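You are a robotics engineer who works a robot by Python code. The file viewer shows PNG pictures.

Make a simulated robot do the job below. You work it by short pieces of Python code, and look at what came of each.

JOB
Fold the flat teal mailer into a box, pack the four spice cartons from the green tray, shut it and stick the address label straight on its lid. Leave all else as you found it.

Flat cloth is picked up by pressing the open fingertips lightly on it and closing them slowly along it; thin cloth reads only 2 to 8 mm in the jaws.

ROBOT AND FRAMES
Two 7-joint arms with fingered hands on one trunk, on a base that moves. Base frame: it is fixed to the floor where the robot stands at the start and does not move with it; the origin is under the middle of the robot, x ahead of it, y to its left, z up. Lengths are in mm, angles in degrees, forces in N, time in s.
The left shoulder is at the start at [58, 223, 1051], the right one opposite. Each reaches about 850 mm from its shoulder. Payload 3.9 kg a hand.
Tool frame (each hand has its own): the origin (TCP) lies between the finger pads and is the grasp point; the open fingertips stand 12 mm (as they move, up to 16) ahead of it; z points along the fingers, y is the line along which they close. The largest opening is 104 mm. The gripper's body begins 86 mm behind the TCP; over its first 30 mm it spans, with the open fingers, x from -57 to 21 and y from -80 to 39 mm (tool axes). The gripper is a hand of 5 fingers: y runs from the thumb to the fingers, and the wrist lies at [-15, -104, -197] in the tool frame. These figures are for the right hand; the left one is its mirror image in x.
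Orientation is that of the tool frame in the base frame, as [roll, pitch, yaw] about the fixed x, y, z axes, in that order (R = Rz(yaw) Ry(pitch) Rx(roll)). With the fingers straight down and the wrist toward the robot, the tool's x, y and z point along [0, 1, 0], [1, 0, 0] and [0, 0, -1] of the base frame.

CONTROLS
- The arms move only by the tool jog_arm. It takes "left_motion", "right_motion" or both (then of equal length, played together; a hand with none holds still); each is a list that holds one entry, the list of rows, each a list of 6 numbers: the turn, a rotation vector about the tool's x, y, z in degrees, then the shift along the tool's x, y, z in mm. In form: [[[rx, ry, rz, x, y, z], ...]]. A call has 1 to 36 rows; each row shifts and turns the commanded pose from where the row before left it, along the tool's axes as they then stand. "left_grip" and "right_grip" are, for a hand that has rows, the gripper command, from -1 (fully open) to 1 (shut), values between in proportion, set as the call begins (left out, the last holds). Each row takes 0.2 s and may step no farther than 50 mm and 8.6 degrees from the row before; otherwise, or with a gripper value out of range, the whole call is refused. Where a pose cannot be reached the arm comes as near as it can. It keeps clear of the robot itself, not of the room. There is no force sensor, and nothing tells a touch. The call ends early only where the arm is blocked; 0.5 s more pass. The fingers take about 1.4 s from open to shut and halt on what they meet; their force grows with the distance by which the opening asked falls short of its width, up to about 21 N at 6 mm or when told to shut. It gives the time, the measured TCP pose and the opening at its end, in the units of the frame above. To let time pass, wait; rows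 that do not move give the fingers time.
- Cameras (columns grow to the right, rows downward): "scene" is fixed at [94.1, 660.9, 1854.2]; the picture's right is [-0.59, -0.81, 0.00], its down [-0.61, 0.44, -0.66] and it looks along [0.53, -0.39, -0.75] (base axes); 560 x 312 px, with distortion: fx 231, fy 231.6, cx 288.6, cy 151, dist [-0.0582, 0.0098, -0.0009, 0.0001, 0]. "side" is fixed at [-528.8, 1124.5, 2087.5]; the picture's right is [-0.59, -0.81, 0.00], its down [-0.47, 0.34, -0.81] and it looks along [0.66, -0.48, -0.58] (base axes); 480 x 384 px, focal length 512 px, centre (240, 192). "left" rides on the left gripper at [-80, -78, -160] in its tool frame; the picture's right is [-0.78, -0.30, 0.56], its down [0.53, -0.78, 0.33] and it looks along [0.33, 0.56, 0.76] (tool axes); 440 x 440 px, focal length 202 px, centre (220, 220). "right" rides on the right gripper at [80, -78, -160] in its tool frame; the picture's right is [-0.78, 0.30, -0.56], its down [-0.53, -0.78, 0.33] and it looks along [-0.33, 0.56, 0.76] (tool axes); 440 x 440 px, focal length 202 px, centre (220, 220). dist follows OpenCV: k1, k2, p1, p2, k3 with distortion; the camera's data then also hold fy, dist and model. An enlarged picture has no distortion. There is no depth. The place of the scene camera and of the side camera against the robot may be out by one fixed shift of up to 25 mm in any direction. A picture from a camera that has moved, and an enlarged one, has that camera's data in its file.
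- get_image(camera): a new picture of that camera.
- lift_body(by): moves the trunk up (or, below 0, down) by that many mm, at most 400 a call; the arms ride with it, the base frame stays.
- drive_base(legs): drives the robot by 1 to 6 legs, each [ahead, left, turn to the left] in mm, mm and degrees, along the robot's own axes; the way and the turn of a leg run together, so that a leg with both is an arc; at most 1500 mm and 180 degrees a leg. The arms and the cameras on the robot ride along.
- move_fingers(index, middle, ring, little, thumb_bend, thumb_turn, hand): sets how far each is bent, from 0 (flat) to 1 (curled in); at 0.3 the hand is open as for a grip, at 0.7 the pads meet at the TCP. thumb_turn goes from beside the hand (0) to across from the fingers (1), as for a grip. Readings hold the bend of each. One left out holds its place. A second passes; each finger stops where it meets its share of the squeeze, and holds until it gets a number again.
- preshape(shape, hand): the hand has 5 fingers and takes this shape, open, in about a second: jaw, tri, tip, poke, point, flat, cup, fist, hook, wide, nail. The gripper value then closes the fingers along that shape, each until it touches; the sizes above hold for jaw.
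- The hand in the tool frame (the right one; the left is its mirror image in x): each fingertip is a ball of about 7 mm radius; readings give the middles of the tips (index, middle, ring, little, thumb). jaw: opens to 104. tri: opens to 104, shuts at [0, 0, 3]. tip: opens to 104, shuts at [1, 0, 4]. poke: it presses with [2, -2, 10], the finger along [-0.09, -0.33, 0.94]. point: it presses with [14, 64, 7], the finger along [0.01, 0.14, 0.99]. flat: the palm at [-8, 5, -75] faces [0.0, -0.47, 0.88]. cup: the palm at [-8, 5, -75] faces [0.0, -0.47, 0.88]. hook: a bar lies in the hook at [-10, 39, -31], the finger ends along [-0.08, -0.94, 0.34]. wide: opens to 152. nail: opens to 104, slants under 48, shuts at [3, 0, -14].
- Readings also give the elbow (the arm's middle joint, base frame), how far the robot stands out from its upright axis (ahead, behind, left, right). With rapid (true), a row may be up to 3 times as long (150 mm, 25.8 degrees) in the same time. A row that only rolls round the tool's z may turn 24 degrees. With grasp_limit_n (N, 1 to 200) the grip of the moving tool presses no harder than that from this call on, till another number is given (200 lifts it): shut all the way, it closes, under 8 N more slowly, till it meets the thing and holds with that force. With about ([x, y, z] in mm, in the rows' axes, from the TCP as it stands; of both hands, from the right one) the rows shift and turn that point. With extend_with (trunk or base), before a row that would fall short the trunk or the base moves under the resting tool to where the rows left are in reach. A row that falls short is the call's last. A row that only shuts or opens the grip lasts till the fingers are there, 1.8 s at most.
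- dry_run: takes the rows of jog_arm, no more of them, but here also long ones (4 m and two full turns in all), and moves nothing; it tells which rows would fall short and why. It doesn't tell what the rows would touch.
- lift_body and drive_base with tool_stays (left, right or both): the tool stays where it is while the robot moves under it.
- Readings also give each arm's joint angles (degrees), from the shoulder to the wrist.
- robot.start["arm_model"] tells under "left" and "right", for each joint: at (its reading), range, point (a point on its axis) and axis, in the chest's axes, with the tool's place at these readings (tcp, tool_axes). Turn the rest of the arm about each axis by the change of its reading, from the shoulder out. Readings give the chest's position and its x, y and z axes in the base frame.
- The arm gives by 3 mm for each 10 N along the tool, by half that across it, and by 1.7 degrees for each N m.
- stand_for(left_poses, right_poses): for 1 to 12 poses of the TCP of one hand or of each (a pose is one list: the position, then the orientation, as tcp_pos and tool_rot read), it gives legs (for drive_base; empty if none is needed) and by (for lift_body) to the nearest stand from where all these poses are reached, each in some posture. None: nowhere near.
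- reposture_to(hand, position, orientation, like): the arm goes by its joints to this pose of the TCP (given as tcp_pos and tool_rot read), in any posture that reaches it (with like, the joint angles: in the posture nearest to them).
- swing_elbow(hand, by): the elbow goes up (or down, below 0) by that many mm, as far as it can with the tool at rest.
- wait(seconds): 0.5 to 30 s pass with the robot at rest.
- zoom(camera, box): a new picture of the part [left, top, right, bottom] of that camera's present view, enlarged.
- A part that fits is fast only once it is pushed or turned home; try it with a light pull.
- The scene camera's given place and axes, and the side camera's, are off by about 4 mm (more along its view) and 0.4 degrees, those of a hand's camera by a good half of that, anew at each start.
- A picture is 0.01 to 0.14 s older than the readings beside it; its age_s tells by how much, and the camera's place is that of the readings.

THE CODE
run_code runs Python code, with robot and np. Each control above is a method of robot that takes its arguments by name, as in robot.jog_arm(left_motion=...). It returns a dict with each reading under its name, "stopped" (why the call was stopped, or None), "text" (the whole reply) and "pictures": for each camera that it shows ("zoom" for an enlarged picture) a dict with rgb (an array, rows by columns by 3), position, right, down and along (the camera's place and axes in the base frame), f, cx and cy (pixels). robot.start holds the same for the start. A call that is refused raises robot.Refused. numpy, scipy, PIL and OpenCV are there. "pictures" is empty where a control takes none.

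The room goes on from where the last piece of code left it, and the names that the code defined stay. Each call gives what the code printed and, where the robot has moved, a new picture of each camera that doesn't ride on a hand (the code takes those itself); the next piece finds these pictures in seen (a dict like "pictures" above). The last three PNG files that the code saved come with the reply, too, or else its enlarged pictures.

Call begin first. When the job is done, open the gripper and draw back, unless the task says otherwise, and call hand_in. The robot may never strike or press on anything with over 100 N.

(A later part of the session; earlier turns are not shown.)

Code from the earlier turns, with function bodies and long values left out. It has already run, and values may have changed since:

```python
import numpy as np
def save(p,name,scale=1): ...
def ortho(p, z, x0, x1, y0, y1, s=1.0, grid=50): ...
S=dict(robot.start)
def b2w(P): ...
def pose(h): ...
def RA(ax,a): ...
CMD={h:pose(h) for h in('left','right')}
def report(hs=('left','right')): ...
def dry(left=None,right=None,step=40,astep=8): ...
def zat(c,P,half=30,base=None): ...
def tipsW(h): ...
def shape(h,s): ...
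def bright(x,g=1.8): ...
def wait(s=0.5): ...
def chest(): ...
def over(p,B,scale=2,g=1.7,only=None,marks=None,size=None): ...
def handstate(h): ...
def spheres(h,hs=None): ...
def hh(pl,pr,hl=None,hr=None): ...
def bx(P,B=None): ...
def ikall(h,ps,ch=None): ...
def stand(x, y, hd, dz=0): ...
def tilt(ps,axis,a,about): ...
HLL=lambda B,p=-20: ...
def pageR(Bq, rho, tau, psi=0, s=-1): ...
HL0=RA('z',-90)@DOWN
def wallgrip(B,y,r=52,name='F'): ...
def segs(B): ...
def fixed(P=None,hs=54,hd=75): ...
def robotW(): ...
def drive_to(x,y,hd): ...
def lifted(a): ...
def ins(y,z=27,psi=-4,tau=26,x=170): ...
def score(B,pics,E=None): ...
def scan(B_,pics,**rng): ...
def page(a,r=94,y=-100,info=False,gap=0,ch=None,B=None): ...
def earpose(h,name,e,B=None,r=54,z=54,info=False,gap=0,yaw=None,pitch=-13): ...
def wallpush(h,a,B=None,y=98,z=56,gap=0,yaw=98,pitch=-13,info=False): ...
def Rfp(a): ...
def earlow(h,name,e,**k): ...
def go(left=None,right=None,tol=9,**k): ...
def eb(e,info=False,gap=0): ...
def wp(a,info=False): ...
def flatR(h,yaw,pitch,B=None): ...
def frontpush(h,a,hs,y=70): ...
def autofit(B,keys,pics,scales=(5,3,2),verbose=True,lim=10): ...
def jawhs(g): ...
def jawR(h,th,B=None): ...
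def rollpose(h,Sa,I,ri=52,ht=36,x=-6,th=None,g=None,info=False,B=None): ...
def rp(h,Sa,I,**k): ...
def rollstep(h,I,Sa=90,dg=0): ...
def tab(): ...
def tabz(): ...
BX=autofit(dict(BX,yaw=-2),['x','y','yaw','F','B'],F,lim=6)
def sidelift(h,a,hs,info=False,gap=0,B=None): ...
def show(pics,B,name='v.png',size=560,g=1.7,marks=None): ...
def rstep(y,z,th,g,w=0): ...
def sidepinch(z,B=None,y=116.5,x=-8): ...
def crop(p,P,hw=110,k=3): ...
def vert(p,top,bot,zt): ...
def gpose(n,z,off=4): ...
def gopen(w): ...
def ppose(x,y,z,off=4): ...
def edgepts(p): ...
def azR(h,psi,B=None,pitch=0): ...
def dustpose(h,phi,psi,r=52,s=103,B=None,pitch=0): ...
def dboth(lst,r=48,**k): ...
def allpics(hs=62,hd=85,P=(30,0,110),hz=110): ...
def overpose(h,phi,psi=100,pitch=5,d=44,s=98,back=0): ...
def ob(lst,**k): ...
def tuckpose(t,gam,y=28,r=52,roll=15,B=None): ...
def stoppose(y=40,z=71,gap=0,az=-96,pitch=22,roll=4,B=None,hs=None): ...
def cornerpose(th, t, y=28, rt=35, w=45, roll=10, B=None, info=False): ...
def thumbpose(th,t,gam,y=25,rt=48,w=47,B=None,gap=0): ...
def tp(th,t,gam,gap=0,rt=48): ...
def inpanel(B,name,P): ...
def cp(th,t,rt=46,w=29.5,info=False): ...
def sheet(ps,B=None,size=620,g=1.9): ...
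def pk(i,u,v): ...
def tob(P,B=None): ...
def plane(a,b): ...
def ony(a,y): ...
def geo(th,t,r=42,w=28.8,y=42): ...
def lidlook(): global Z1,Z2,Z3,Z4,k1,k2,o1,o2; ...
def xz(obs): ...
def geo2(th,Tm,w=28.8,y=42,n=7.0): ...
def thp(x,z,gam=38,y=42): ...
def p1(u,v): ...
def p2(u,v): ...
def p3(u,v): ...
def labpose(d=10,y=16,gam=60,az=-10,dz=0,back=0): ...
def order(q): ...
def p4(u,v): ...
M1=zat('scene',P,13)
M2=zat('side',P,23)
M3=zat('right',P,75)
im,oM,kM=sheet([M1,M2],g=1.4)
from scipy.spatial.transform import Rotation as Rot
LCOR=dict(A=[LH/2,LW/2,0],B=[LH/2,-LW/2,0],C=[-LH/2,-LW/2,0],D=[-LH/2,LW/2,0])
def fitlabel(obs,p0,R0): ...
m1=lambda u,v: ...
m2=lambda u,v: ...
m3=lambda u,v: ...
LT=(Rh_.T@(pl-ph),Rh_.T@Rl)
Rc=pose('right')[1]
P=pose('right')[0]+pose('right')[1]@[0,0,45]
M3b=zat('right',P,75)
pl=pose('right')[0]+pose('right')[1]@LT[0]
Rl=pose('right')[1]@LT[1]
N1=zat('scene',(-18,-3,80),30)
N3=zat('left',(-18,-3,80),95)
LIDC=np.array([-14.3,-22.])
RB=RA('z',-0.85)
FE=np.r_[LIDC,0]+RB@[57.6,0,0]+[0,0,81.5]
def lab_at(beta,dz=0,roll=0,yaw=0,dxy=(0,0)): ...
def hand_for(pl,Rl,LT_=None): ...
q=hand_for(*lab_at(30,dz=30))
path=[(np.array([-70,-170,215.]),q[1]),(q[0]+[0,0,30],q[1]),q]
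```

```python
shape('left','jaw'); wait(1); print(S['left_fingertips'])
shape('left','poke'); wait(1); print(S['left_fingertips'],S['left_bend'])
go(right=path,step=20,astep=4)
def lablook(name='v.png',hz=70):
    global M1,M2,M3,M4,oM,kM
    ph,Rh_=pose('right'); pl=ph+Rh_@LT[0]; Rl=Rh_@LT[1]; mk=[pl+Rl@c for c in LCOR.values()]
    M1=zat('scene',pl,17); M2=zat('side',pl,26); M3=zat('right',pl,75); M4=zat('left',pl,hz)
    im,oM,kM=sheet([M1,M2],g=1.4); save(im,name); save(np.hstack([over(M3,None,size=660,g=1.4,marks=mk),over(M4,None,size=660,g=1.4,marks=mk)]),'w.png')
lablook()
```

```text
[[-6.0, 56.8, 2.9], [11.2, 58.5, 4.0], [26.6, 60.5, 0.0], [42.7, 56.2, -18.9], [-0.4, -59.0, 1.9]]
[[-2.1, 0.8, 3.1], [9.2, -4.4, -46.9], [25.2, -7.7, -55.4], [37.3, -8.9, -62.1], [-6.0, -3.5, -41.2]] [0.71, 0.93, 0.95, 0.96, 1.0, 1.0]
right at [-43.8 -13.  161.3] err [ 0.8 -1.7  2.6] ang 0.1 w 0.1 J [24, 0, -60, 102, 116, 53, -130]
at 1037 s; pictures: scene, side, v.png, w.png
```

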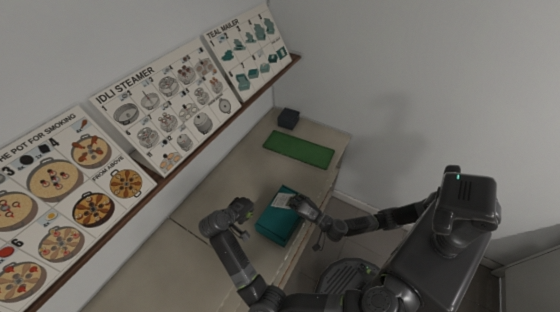

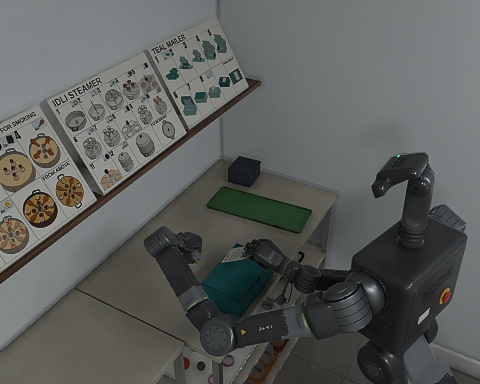

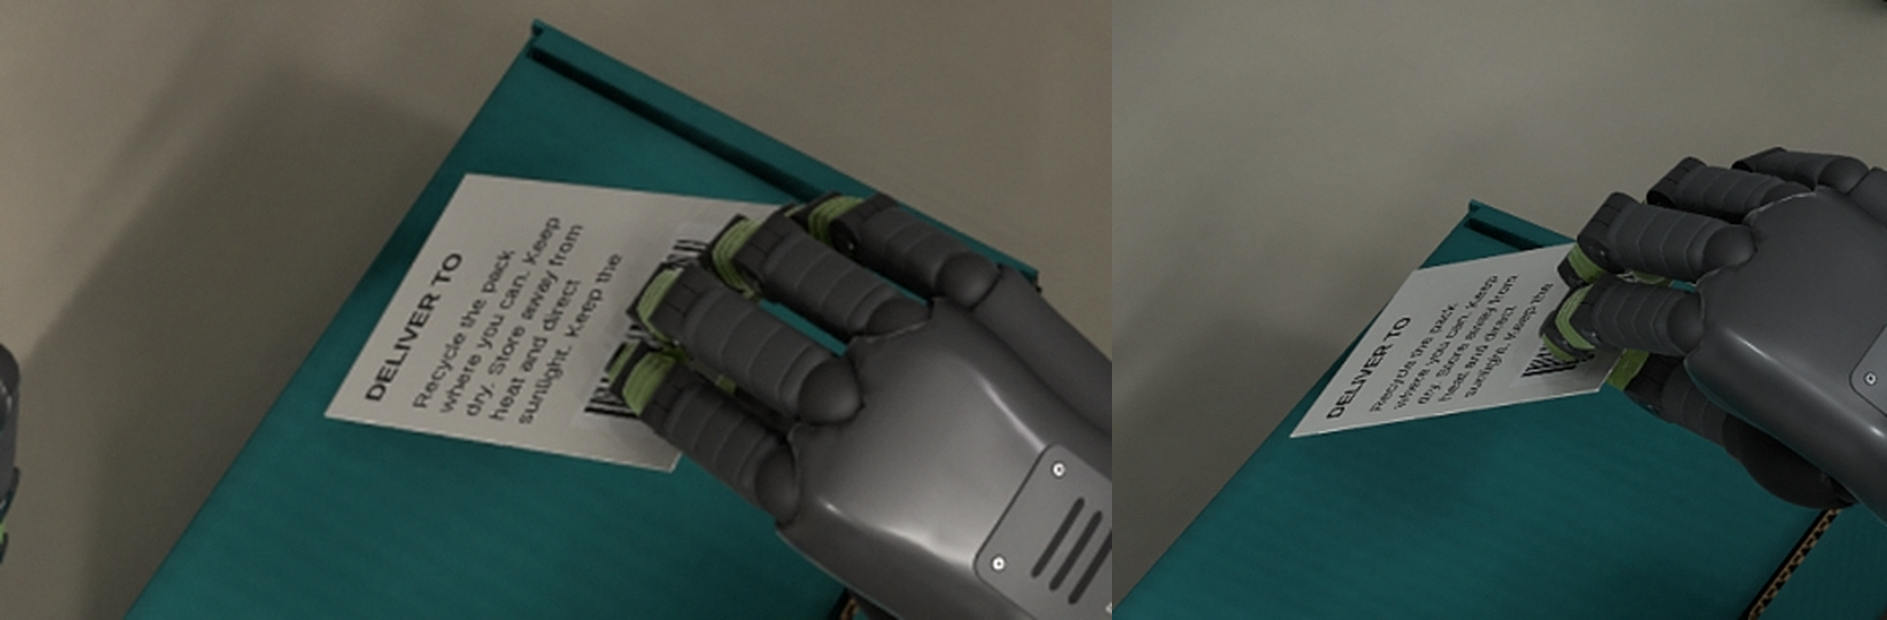

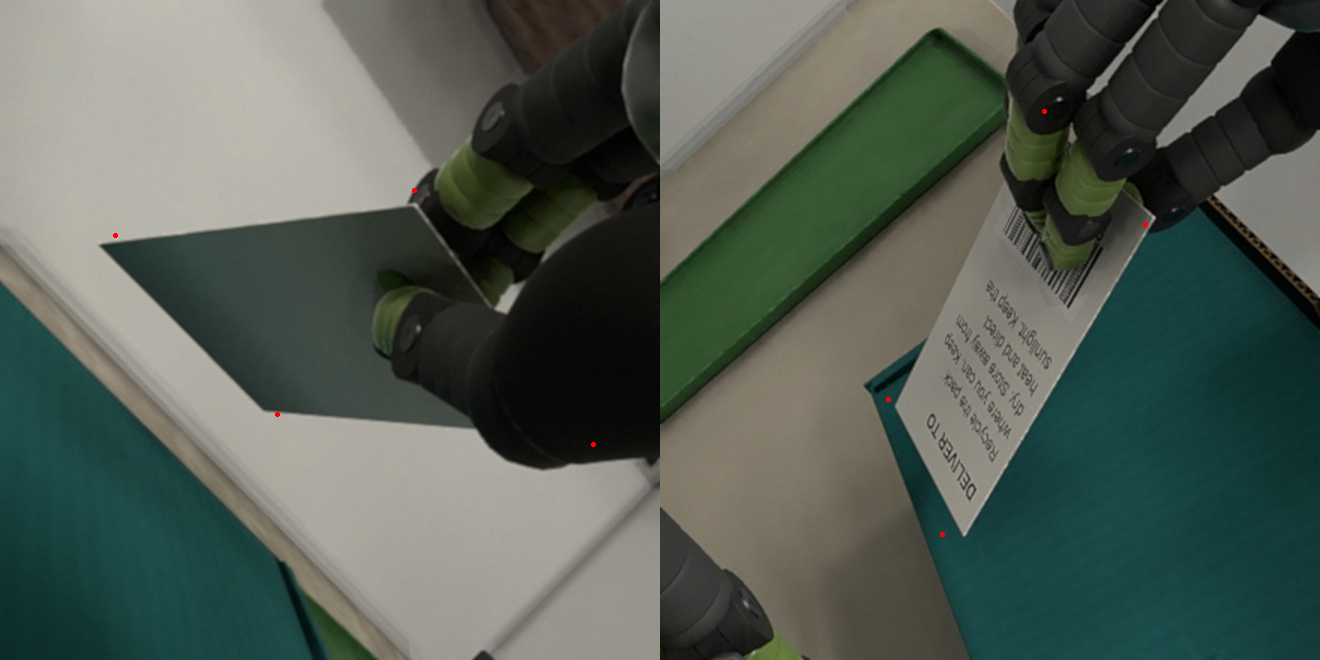

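```python
m4=lambda u,v:(M4,(u-660)/1.5,v/1.5)
def refit(obs):
    global LT
    ph,Rh_=pose('right'); pl,Rl=fitlabel(obs,ph+Rh_@LT[0],Rh_@LT[1]); LT=(Rh_.T@(pl-ph),Rh_.T@Rl)
    A=pl+Rl@LCOR['A']; B_=pl+Rl@LCOR['B']; e=A-B_
    print('roll,beta,yaw',Rot.from_matrix(RB.T@Rl).as_euler('xyz',degrees=True),'A',A,'B',B_,'edge yaw',np.degrees(np.arctan2(-e[0],e[1])),'mid-FE',(A+B_)/2-FE)
    print('tips in label',(tipsW('right')-pl)@Rl); return pl,Rl
pl,Rl=refit([('A',m3(99,245)),('D',m3(417,205)),('B',m3(264,410)),('A',m1(324,416)),('B',m1(466,173)),('D',m1(671,472)),('A',m2(1290,437)),('D',m2(1597,391)),('A',m4(964,538)),('B',m4(895,405)),('D',m4(1155,217))])
def place(beta,dz,**k):
    e=pose('right')[0]-CMD['right'][0]; q=hand_for(*lab_at(beta,dz=dz,**k)); return (q[0]-e,q[1])
print(dry(right=[place(30,10)]))
go(right=[place(30,10)],step=6,astep=2)
lablook()
```

```text
res [0.8 0.6 1.2 0.9 0.8 0.5 0.5 0.5 0.7 0.4 1.3]
roll,beta,yaw [-2.  31.6  2.6] A [ 38.7  17.4 109.7] B [ 42.5 -59.9 112.1] edge yaw 2.831688415540535 mid-FE [-2.7  1.6 29.4]
tips in label [[-36.4  15.7   3.4]
 [-40.1   1.9   4.5]
 [-48.6 -14.5   5. ]
 [-64.5 -24.9   8.8]
 [-39.3   8.8  -6.9]]
every row is in reach
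right fingertips at the last pose, as now bent (base frame): [[495.0, 365.0, 920.0], [497.0, 351.0, 924.0], [497.0, 334.0, 927.0], [490.0, 319.0, 939.0], [490.0, 356.0, 913.0]]
right at [-41.4  -9.9 139.3] err [ 1.2 -0.9  2. ] ang 0.2 w 0.1 J [23, -1, -62, 96, 108, 56, -121]
at 1039 s; pictures: scene, side, v.png, w.png
```

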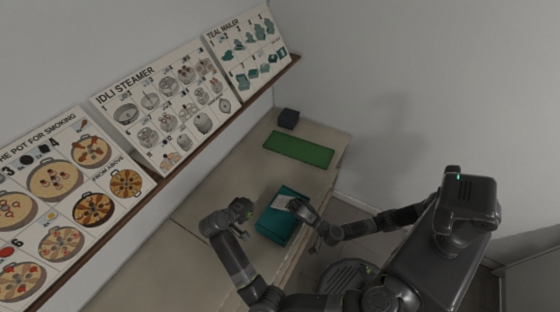

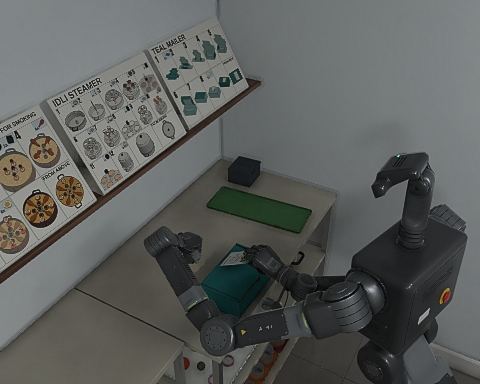

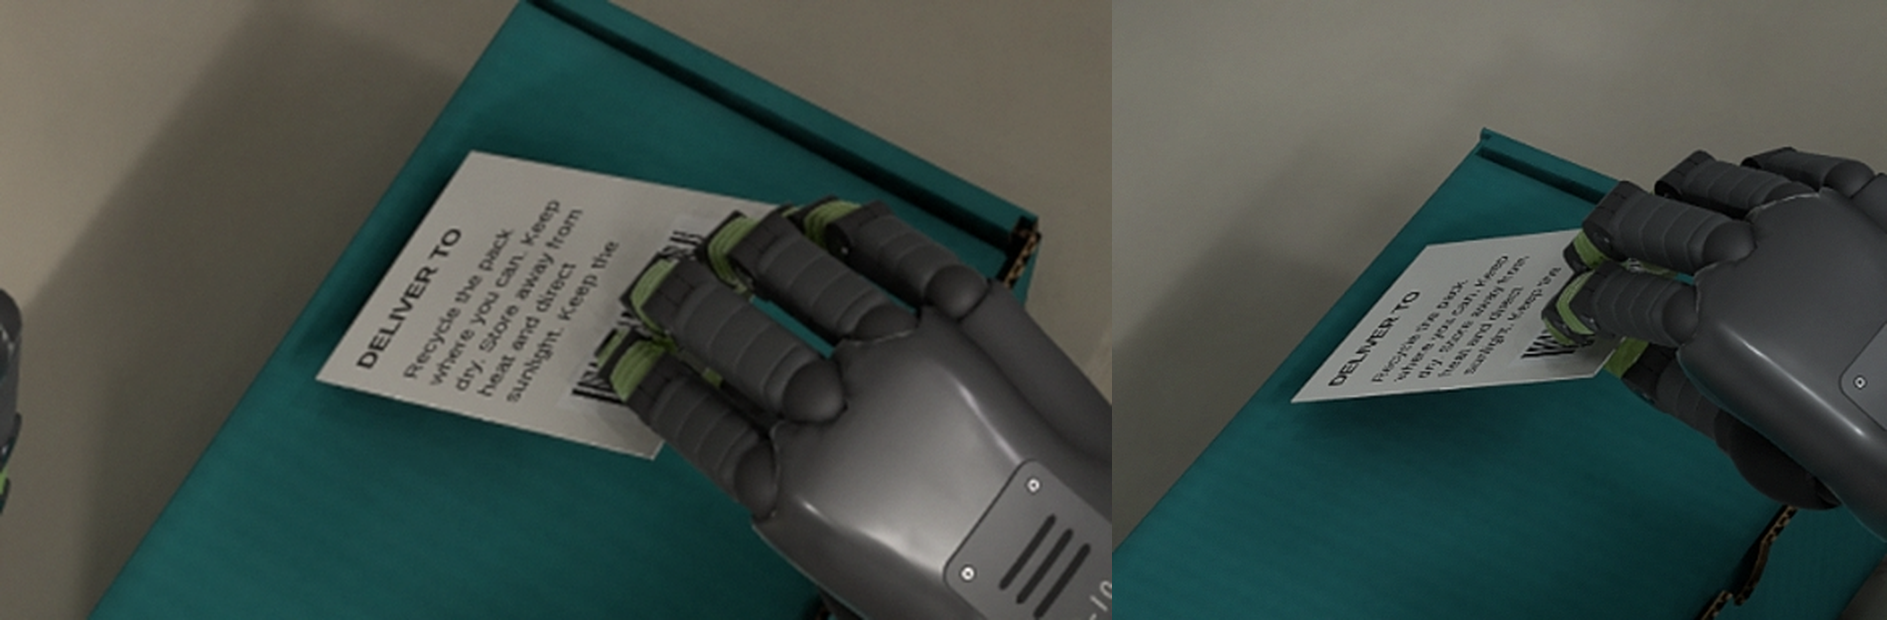

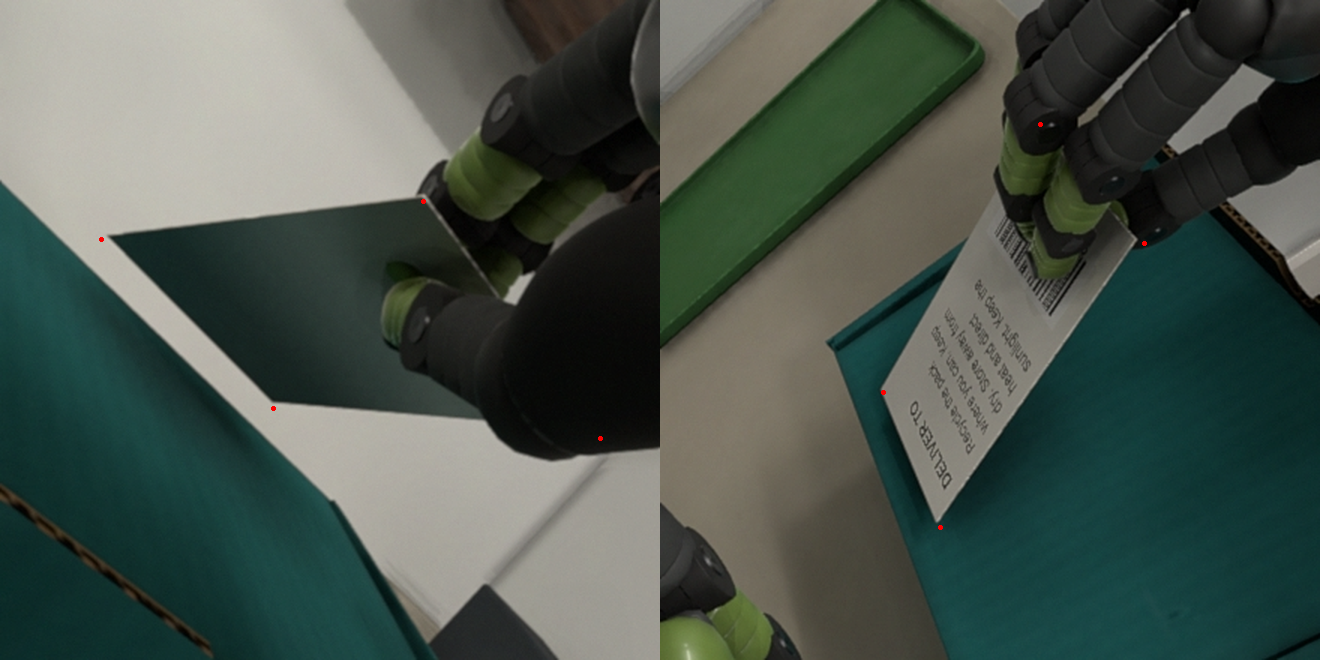

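```python
pl,Rl=refit([('A',m3(107,237)),('D',m3(424,195)),('B',m3(273,402)),('A',m1(316,379)),('B',m1(471,150)),('D',m1(654,459)),('A',m2(1291,402)),('B',m2(1428,245)),('D',m2(1594,376)),('A',m4(937,523)),('B',m4(882,390)),('D',m4(1138,240))])
go(right=[place(31,4)],step=4,astep=2)
go(right=[place(31,-1.5)],step=2,astep=2)
lablook()
ph,Rh_=pose('right'); pl=ph+Rh_@LT[0]; Rl=Rh_@LT[1]; print([pl+Rl@LCOR[k] for k in 'AB'])
o,n=spheres('right',handstate('right')); Cq=o[:,:3]@Rh_.T+ph
print([(str(m),np.round(tob(c)),r) for c,r,m in zip(Cq,o[:,3],n) if m in('thumb','thenar')])
```

```text
res [0.1 1.7 1.8 1.4 0.3 0.9 0.9 0.7 0.7 1.1 0.1 1.3]
roll,beta,yaw [ 0.  29.9  0.2] A [44.  16.3 92.4] B [ 43.  -61.2  92.3] edge yaw -0.686366925540021 mid-FE [ 0.2  0.4 10.8]
tips in label [[-35.4  16.3   2.5]
 [-39.2   2.6   3.6]
 [-47.8 -13.8   4.1]
 [-63.6 -24.2   7.9]
 [-38.4   9.4  -7.8]]
right at [-41.9 -10.9 133. ] err [ 0.  -1.7  1. ] ang 0.2 w 0.1 J [23, -1, -62, 96, 109, 56, -121]
right at [-38.6  -9.9 129.7] err [ 2.  -1.5  2.1] ang 0.3 w 0.1 J [23, -1, -62, 95, 108, 56, -120]
[array([45.8, 16.6, 81.1]), array([ 44.9, -60.9,  80.9])]
[('thenar', array([-117.,   23.,  152.]), np.float64(16.0)), ('thenar', array([-113.,   21.,  148.]), np.float64(15.5)), ('thenar', array([-108.,   19.,  144.]), np.float64(15.0)), ('thenar', array([-104.,   18.,  140.]), np.float64(14.5)), ('thenar', array([-99.,  16., 136.]), np.float64(14.0)), ('thenar', array([-95.,  14., 132.]), np.float64(13.5)), ('thenar', array([-90.,  12., 128.]), np.float64(13.0)), ('thenar', array([-86.,  10., 124.]), np.float64(12.5)), ('thenar', array([-81.,   8., 120.]), np.float64(12.0)), ('thumb', array([-81.,   8., 120.]), np.float64(10.0)), ('thumb', array([-75.,   6., 118.]), np.float64(9.8)), ('thumb', array([-68.,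   4., 116.]), np.float64(9.6)), ('thumb', array([-62.,   1., 114.]), np.float64(9.4)), ('thumb', array([-56.,  -1., 113.]), np.float64(9.2)), ('thumb', array([-49.,  -3., 111.]), np.float64(9.0)), ('thumb', array([-49.,  -3., 111.]), np.float64(9.0)), ('thumb', array([-43.,  -5., 114.]), np.float64(8.625)), ('thumb', array([-37.,  -7., 117.]), np.float64(8.25)), ('thumb', array([-31.,  -8., 121.]), np.float64(7.875)), ('thumb', array([-25., -10., 124.]), np.float64(7.5))]
at 1041 s; pictures: scene, side, v.png, w.png
```

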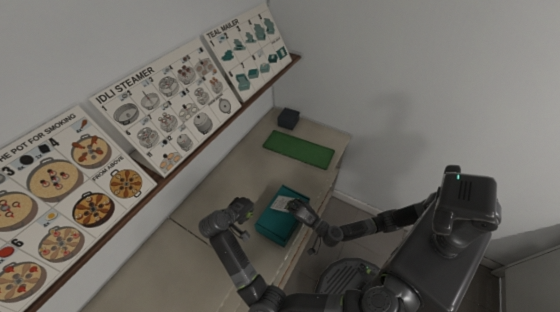

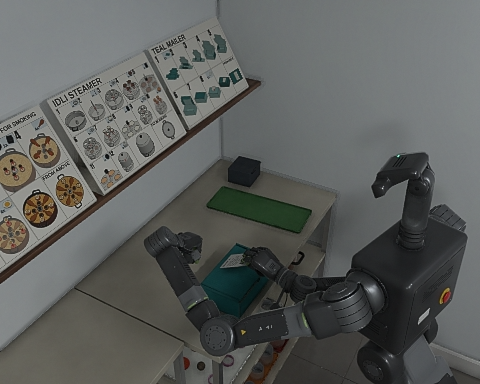

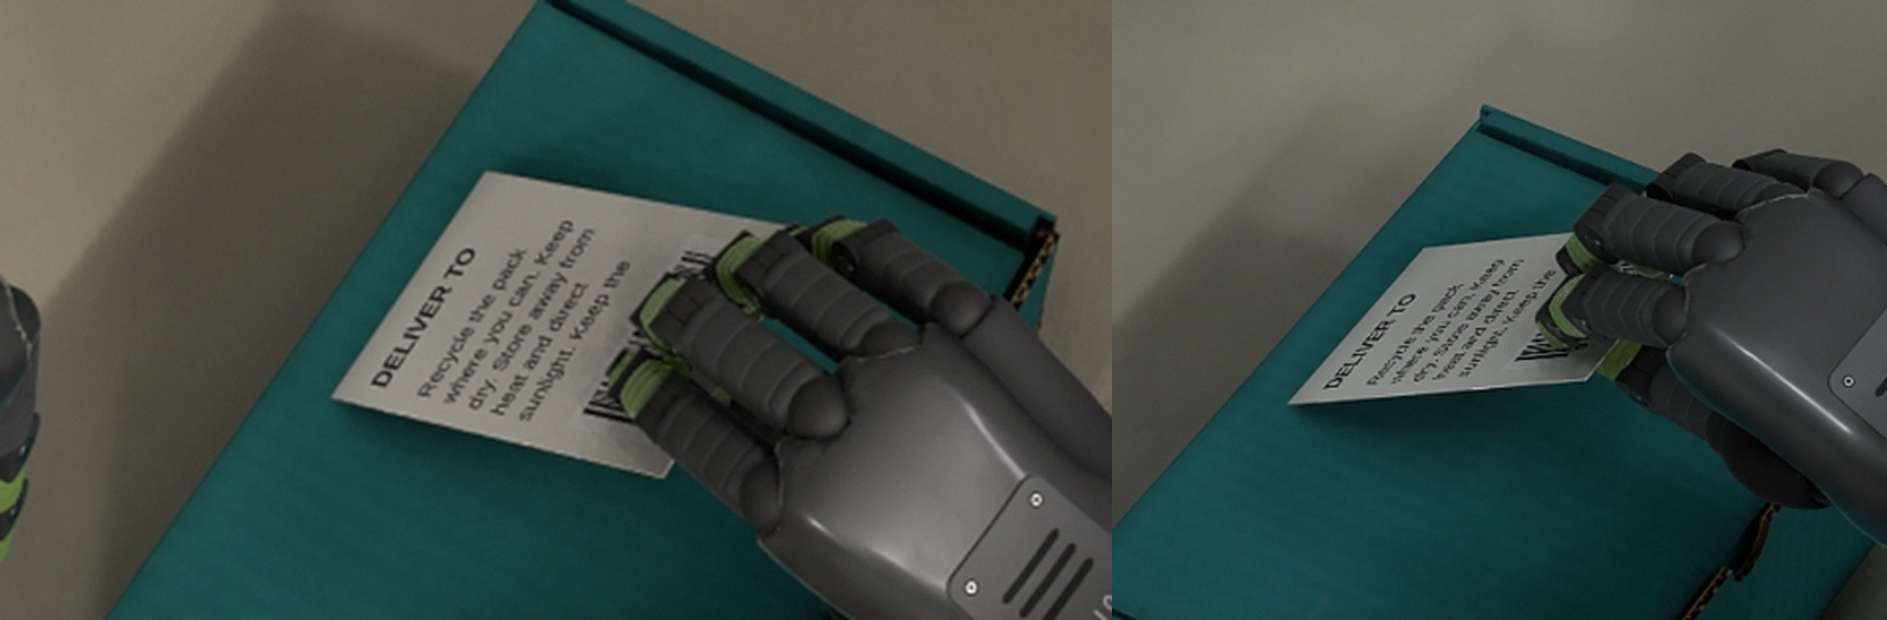

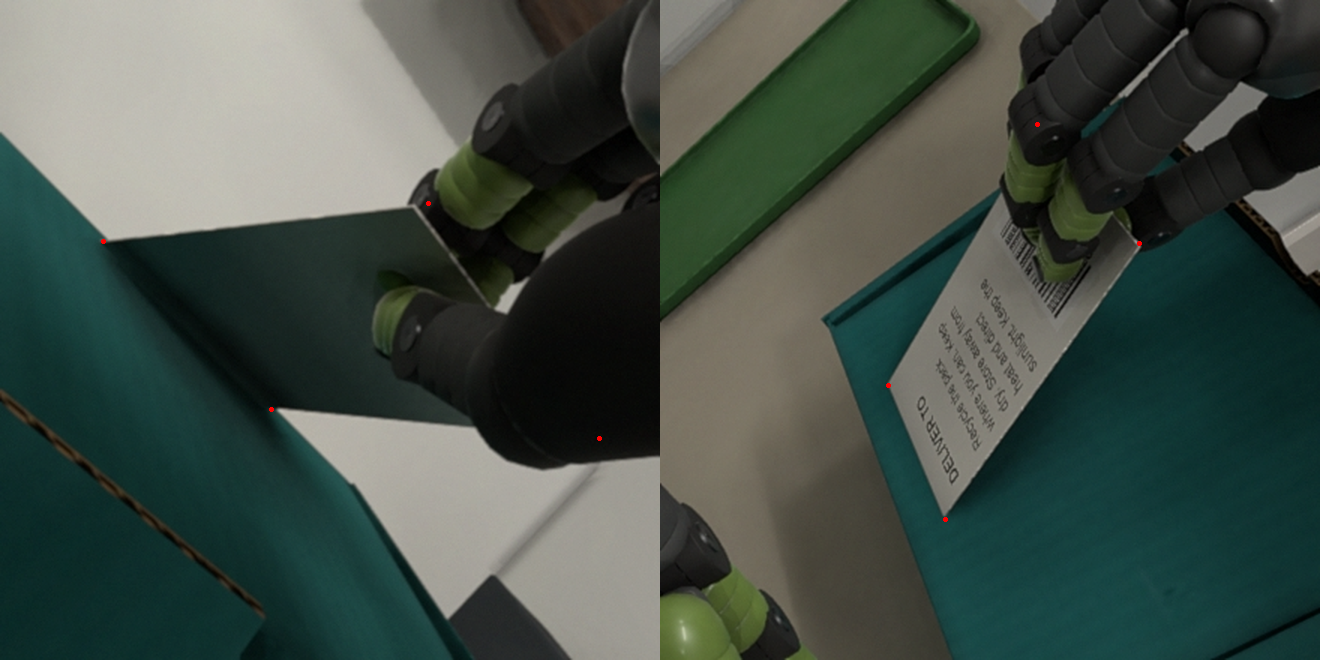

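```python
p,R=CMD['right']
def dpiv(b): return RB@[-96*(np.cos(np.radians(b))-np.cos(np.radians(31)))-1.5,0,96*(np.sin(np.radians(b))-np.sin(np.radians(31)))]
go(right=[(p+dpiv(27),R),(p+dpiv(23),R),(p+dpiv(20),R)],step=2.5)
lablook()
def topview(name='x.png',z=81.5):
    a=zat('scene',(-15,-15,80),24); b=zat('left',(0,-15,80),80)
    save(np.hstack([bright(ortho(q,z,-105,75,-125,60,s=4,grid=10),1.5) for q in (a,b)]),name); return a,b
ta,tb=topview()
```

```text
right at [-47.9  -9.7 112.6] err [ 2.2 -1.5  1.6] ang 0.2 w 0.1 J [22, 0, -63, 94, 106, 56, -117]
at 1043 s; pictures: scene, side, v.png, w.png, x.png
```

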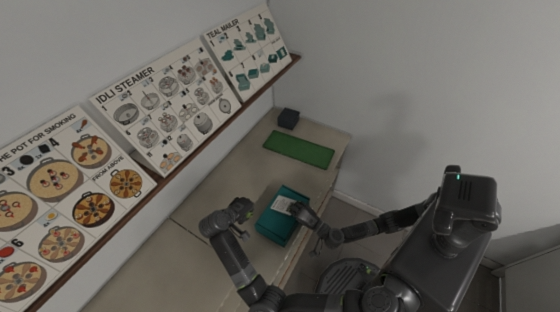

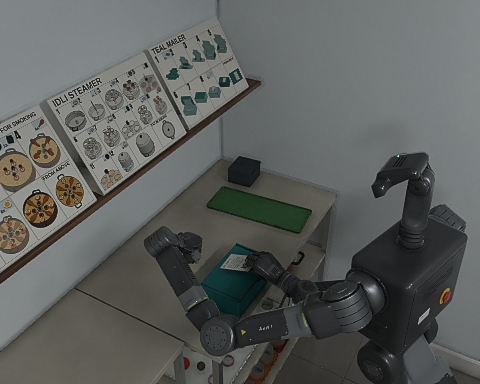

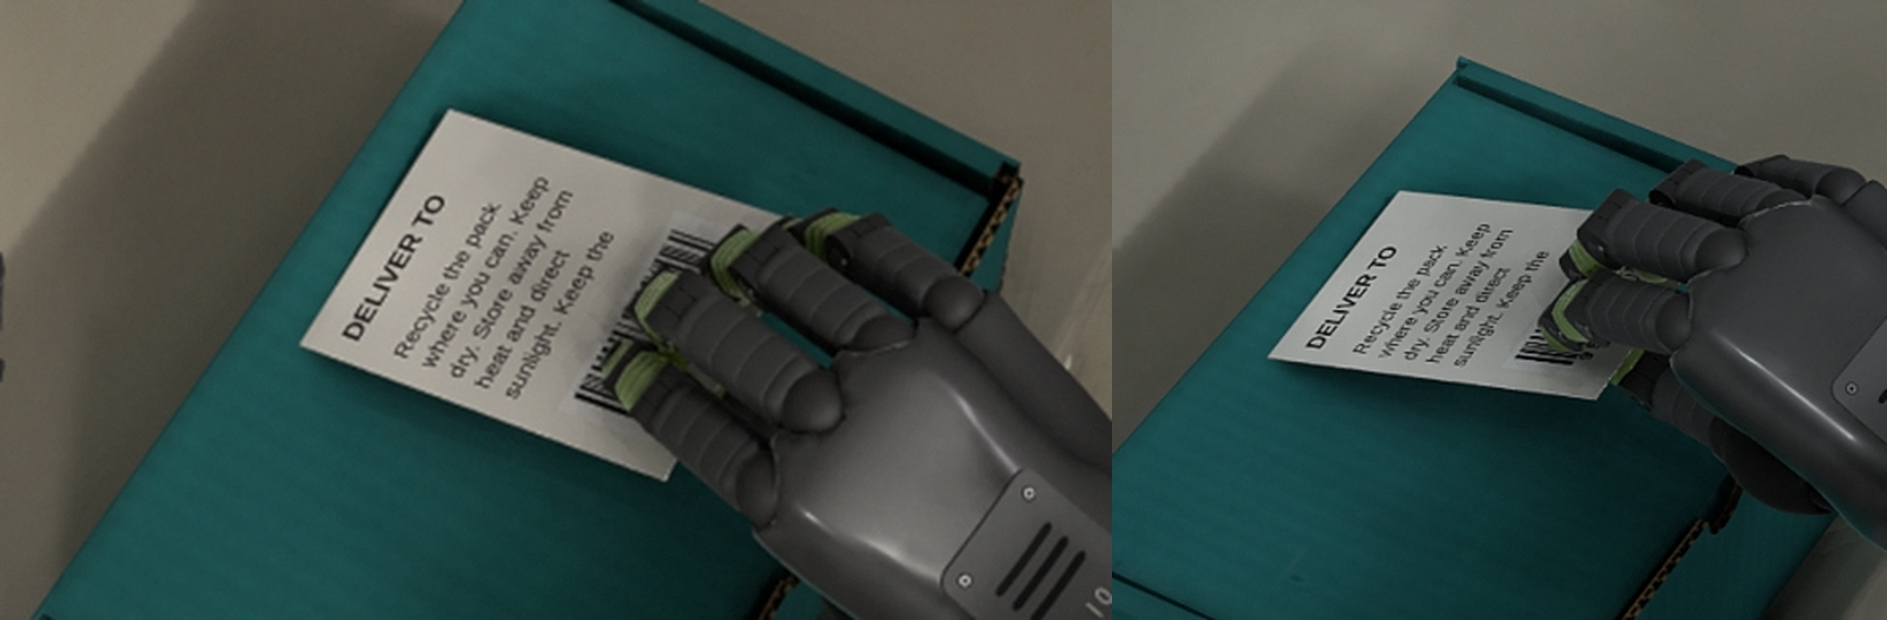

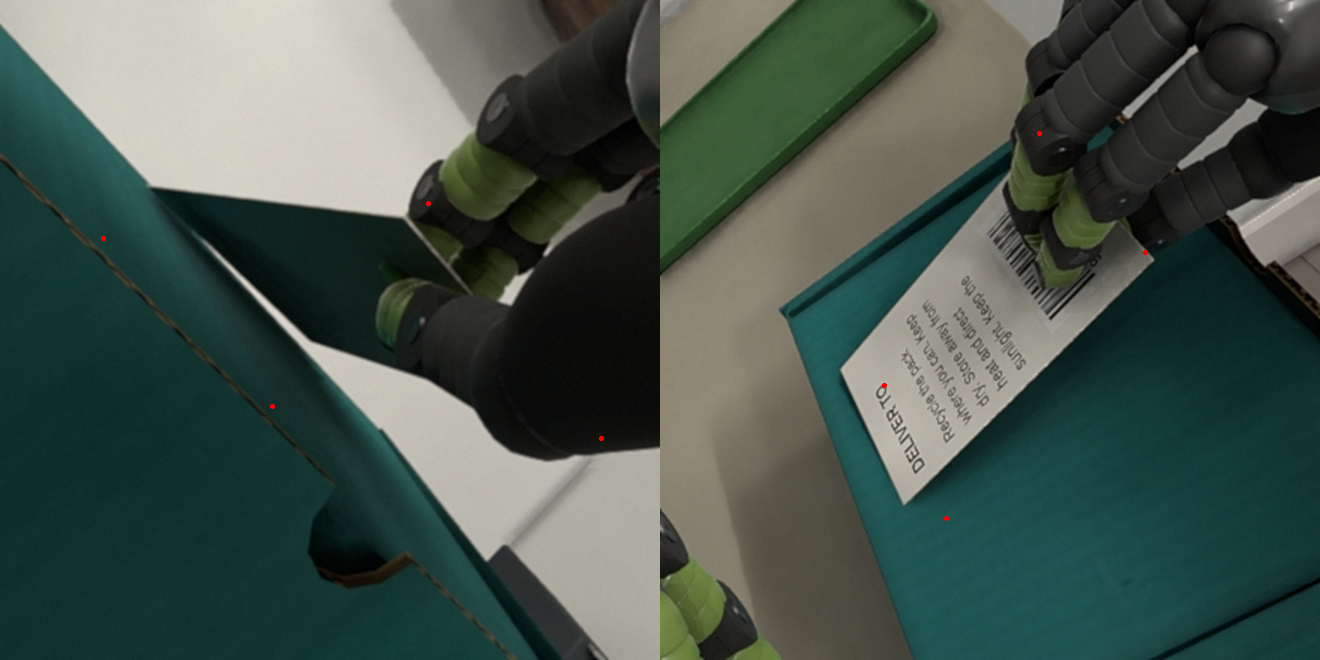

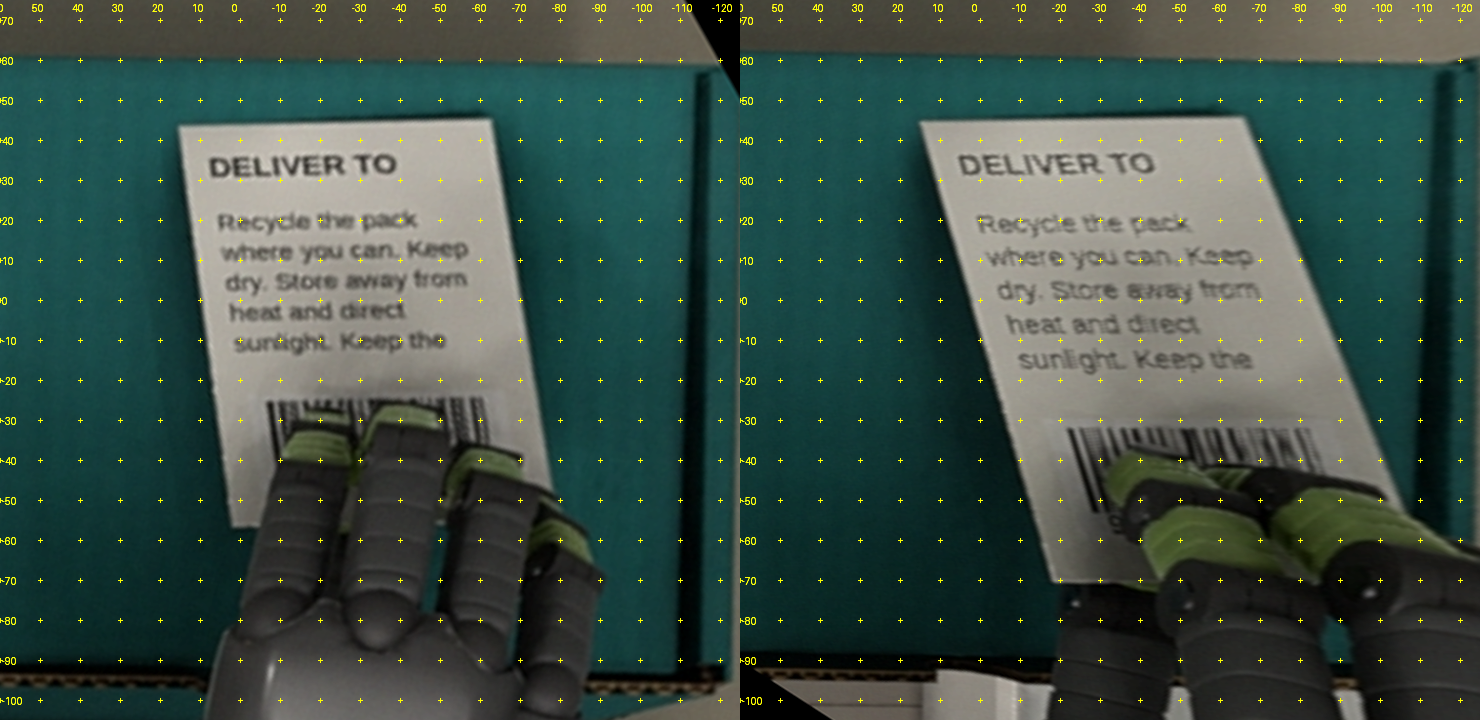

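```python
pl,Rl=refit([('A',m3(148,186)),('D',m3(405,218)),('B',m3(311,341)),('A',m1(300,346)),('B',m1(448,109)),('D',m1(667,481)),('A',m2(1268,357)),('B',m2(1399,191)),('D',m2(1597,400)),('A',m4(904,505)),('B',m4(840,369)),('D',m4(1153,259))])
```

```text
res [0.6 2.1 1.9 1.6 0.4 0.9 1.2 0.9 0.8 1.3 0.7 1.8]
roll,beta,yaw [-2.9 18.8  0.2] A [44.3 16.6 81.5] B [ 44.6 -60.8  85.3] edge yaw 0.26335049321811044 mid-FE [1.1 0.8 1.9]
tips in label [[-34.5  16.    2. ]
 [-37.9   2.2   3. ]
 [-46.6 -13.9   3.3]
 [-60.9 -25.   11. ]
 [-39.5   9.6  -7.9]]
at 1043 s; pictures: none, as the robot has not moved
```

```python
go(right=[place(18.8,-0.3)],step=2,astep=1.5)
Rp=RA('x',-19)@HL0; tipL=np.array(S['left_fingertips'][0]); print(Rp[:,2],tipL)
def lpose(x,y,z,R=None):
    R=Rp if R is None else R; return (np.array([x,y,z])-R@tipL,R)
q=lpose(41,-22,91); hsP=handstate('left'); print(hh(q,pose('right'),hsP,handstate('right')))
path=[lpose(55,20,170),lpose(45,-22,125),lpose(42,-22,99)]
print(dry(left=path+[q]))
go(left=path,step=15,astep=5); print(tipsW('left')[0])
lablook(hz=85); ta,tb=topview()
```

```text
right at [-50.4  -8.7 111.3] err [ 0.6 -0.   1.9] ang 0.2 w 0.1 J [21, -1, -63, 94, 104, 57, -115]
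[ 0.  -0.3 -0.9] [-2.1  0.8  3.1]
(66, 'thumb', 'index')
every row is in reach
left fingertips at the last pose, as now bent (base frame): [[572.0, 383.0, 870.0], [573.0, 406.0, 915.0], [586.0, 418.0, 922.0], [595.0, 427.0, 928.0], [561.0, 398.0, 910.0]]
left at [ 43.4 -20.6  99.1] err [-0.7 -0.3 -2.6] ang 0.2 w 0.1 J [48, 23, -24, 71, 81, -76, -57]
[ 41.3 -22.3  96.4]
at 1047 s; pictures: scene, side, v.png, w.png, x.png
```

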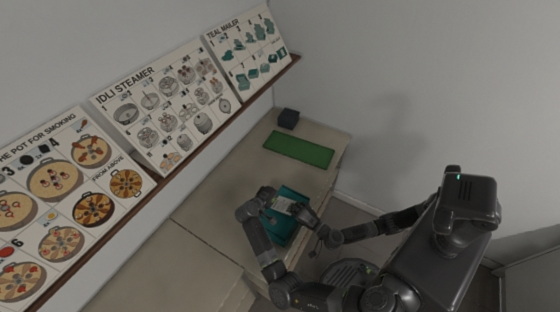

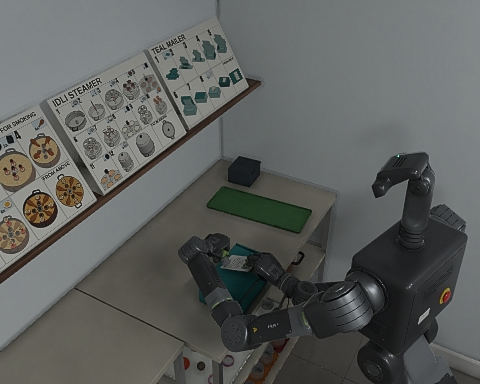

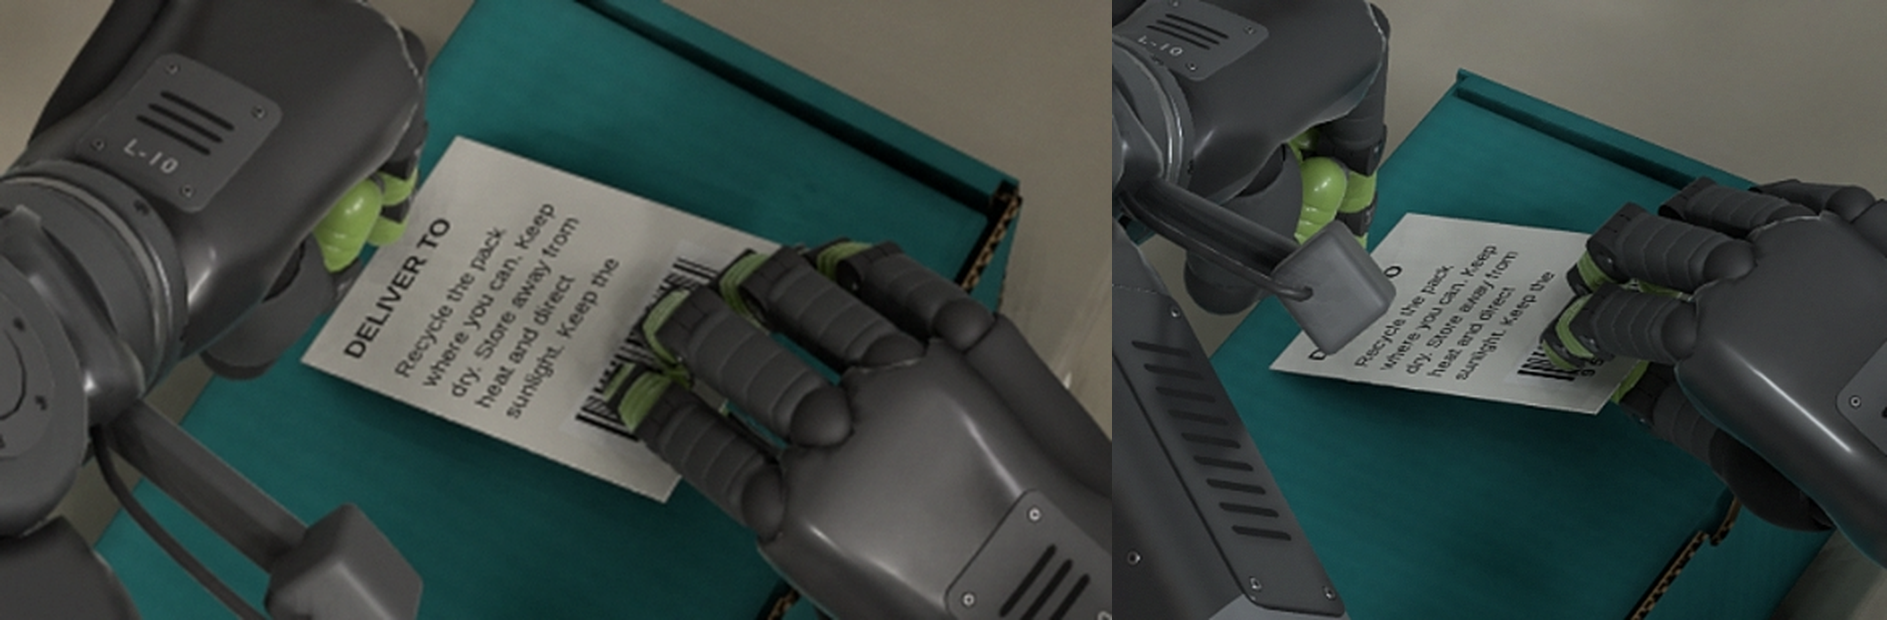

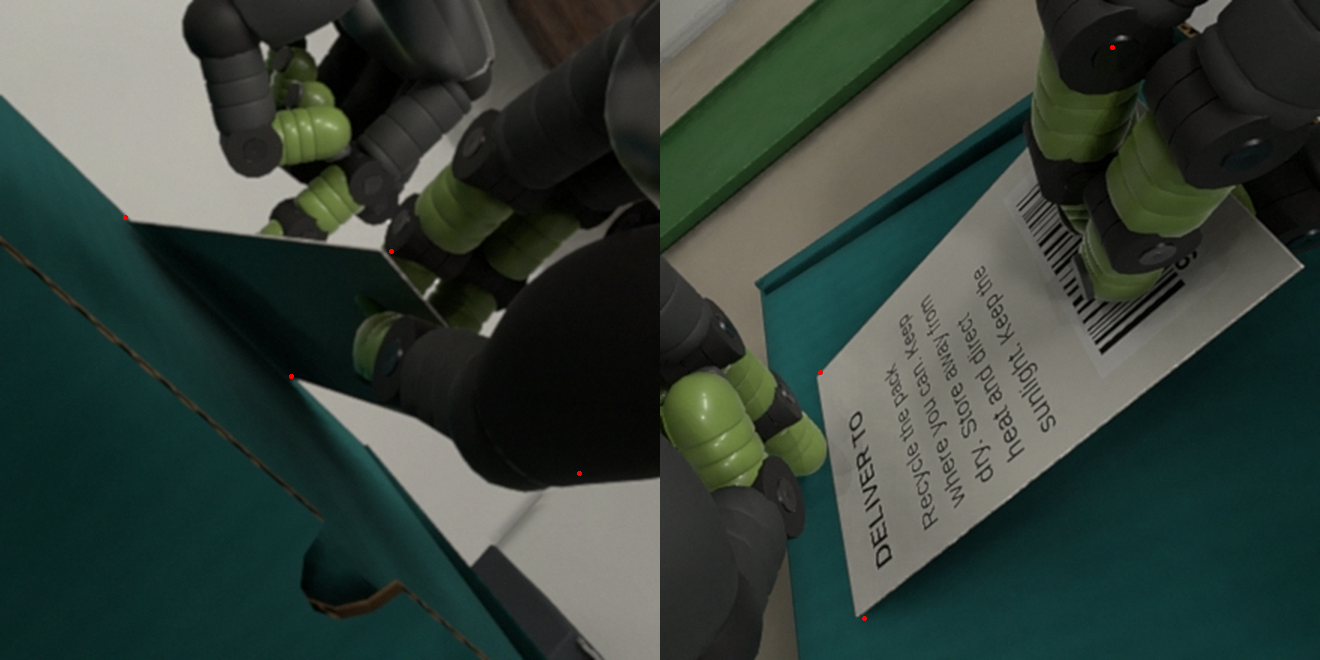

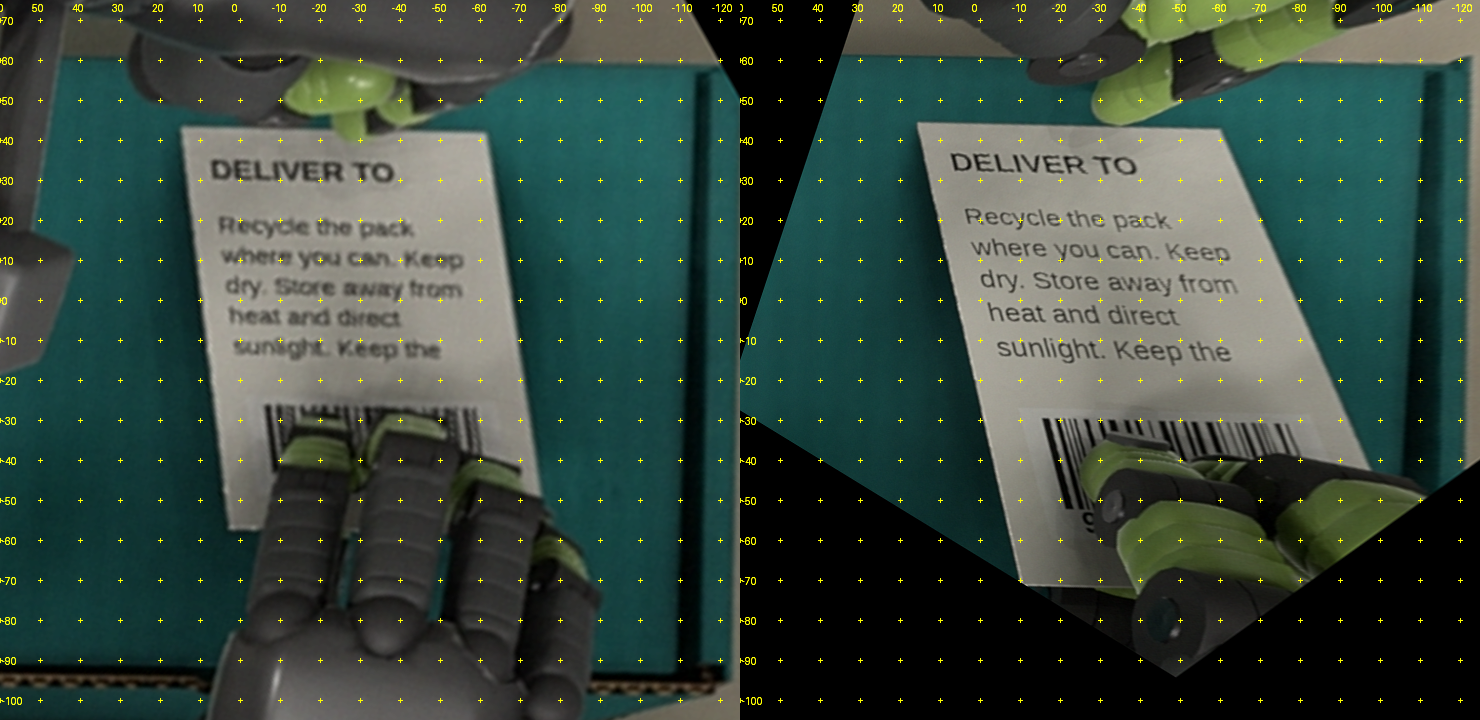

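```python
go(left=[lpose(38,-22,98)],step=3,quiet=True)
for z in (94,92,90.5):
    go(left=[lpose(38,-22,z)],step=2,quiet=True); print(z,tipsW('left')[0],pose('left')[0]-CMD['left'][0])
a1=zat('left',(0,-20,90),85)
p,R=CMD['right']
go(right=[(p+[0,0,2],R)],rg=0.78); wait(0.5); print(tob(tipsW('right')[4]))
a2=zat('left',(0,-20,90),85)
save(np.hstack([over(a1,None,size=620,g=1.4),over(a2,None,size=620,g=1.4),over(zat('right',(0,-20,90),75),None,size=620,g=1.5)]),'v.png')
ta,tb=topview()
```

```text
94 [ 38.2 -21.   93.6] [ 0.2  1.  -0.4]
92 [ 40.1 -19.3  90.9] [ 2.1  2.7 -1.1]
90.5 [ 39.2 -19.8  89. ] [ 1.2  2.2 -1.5]
right at [-49.8  -8.6 114.1] err [1.2 0.1 2.7] ang 0.2 w 1.5 J [21, -1, -63, 94, 105, 57, -115]
[-38.2  -9.5 102.3]
at 1051 s; pictures: scene, side, v.png, x.png
```

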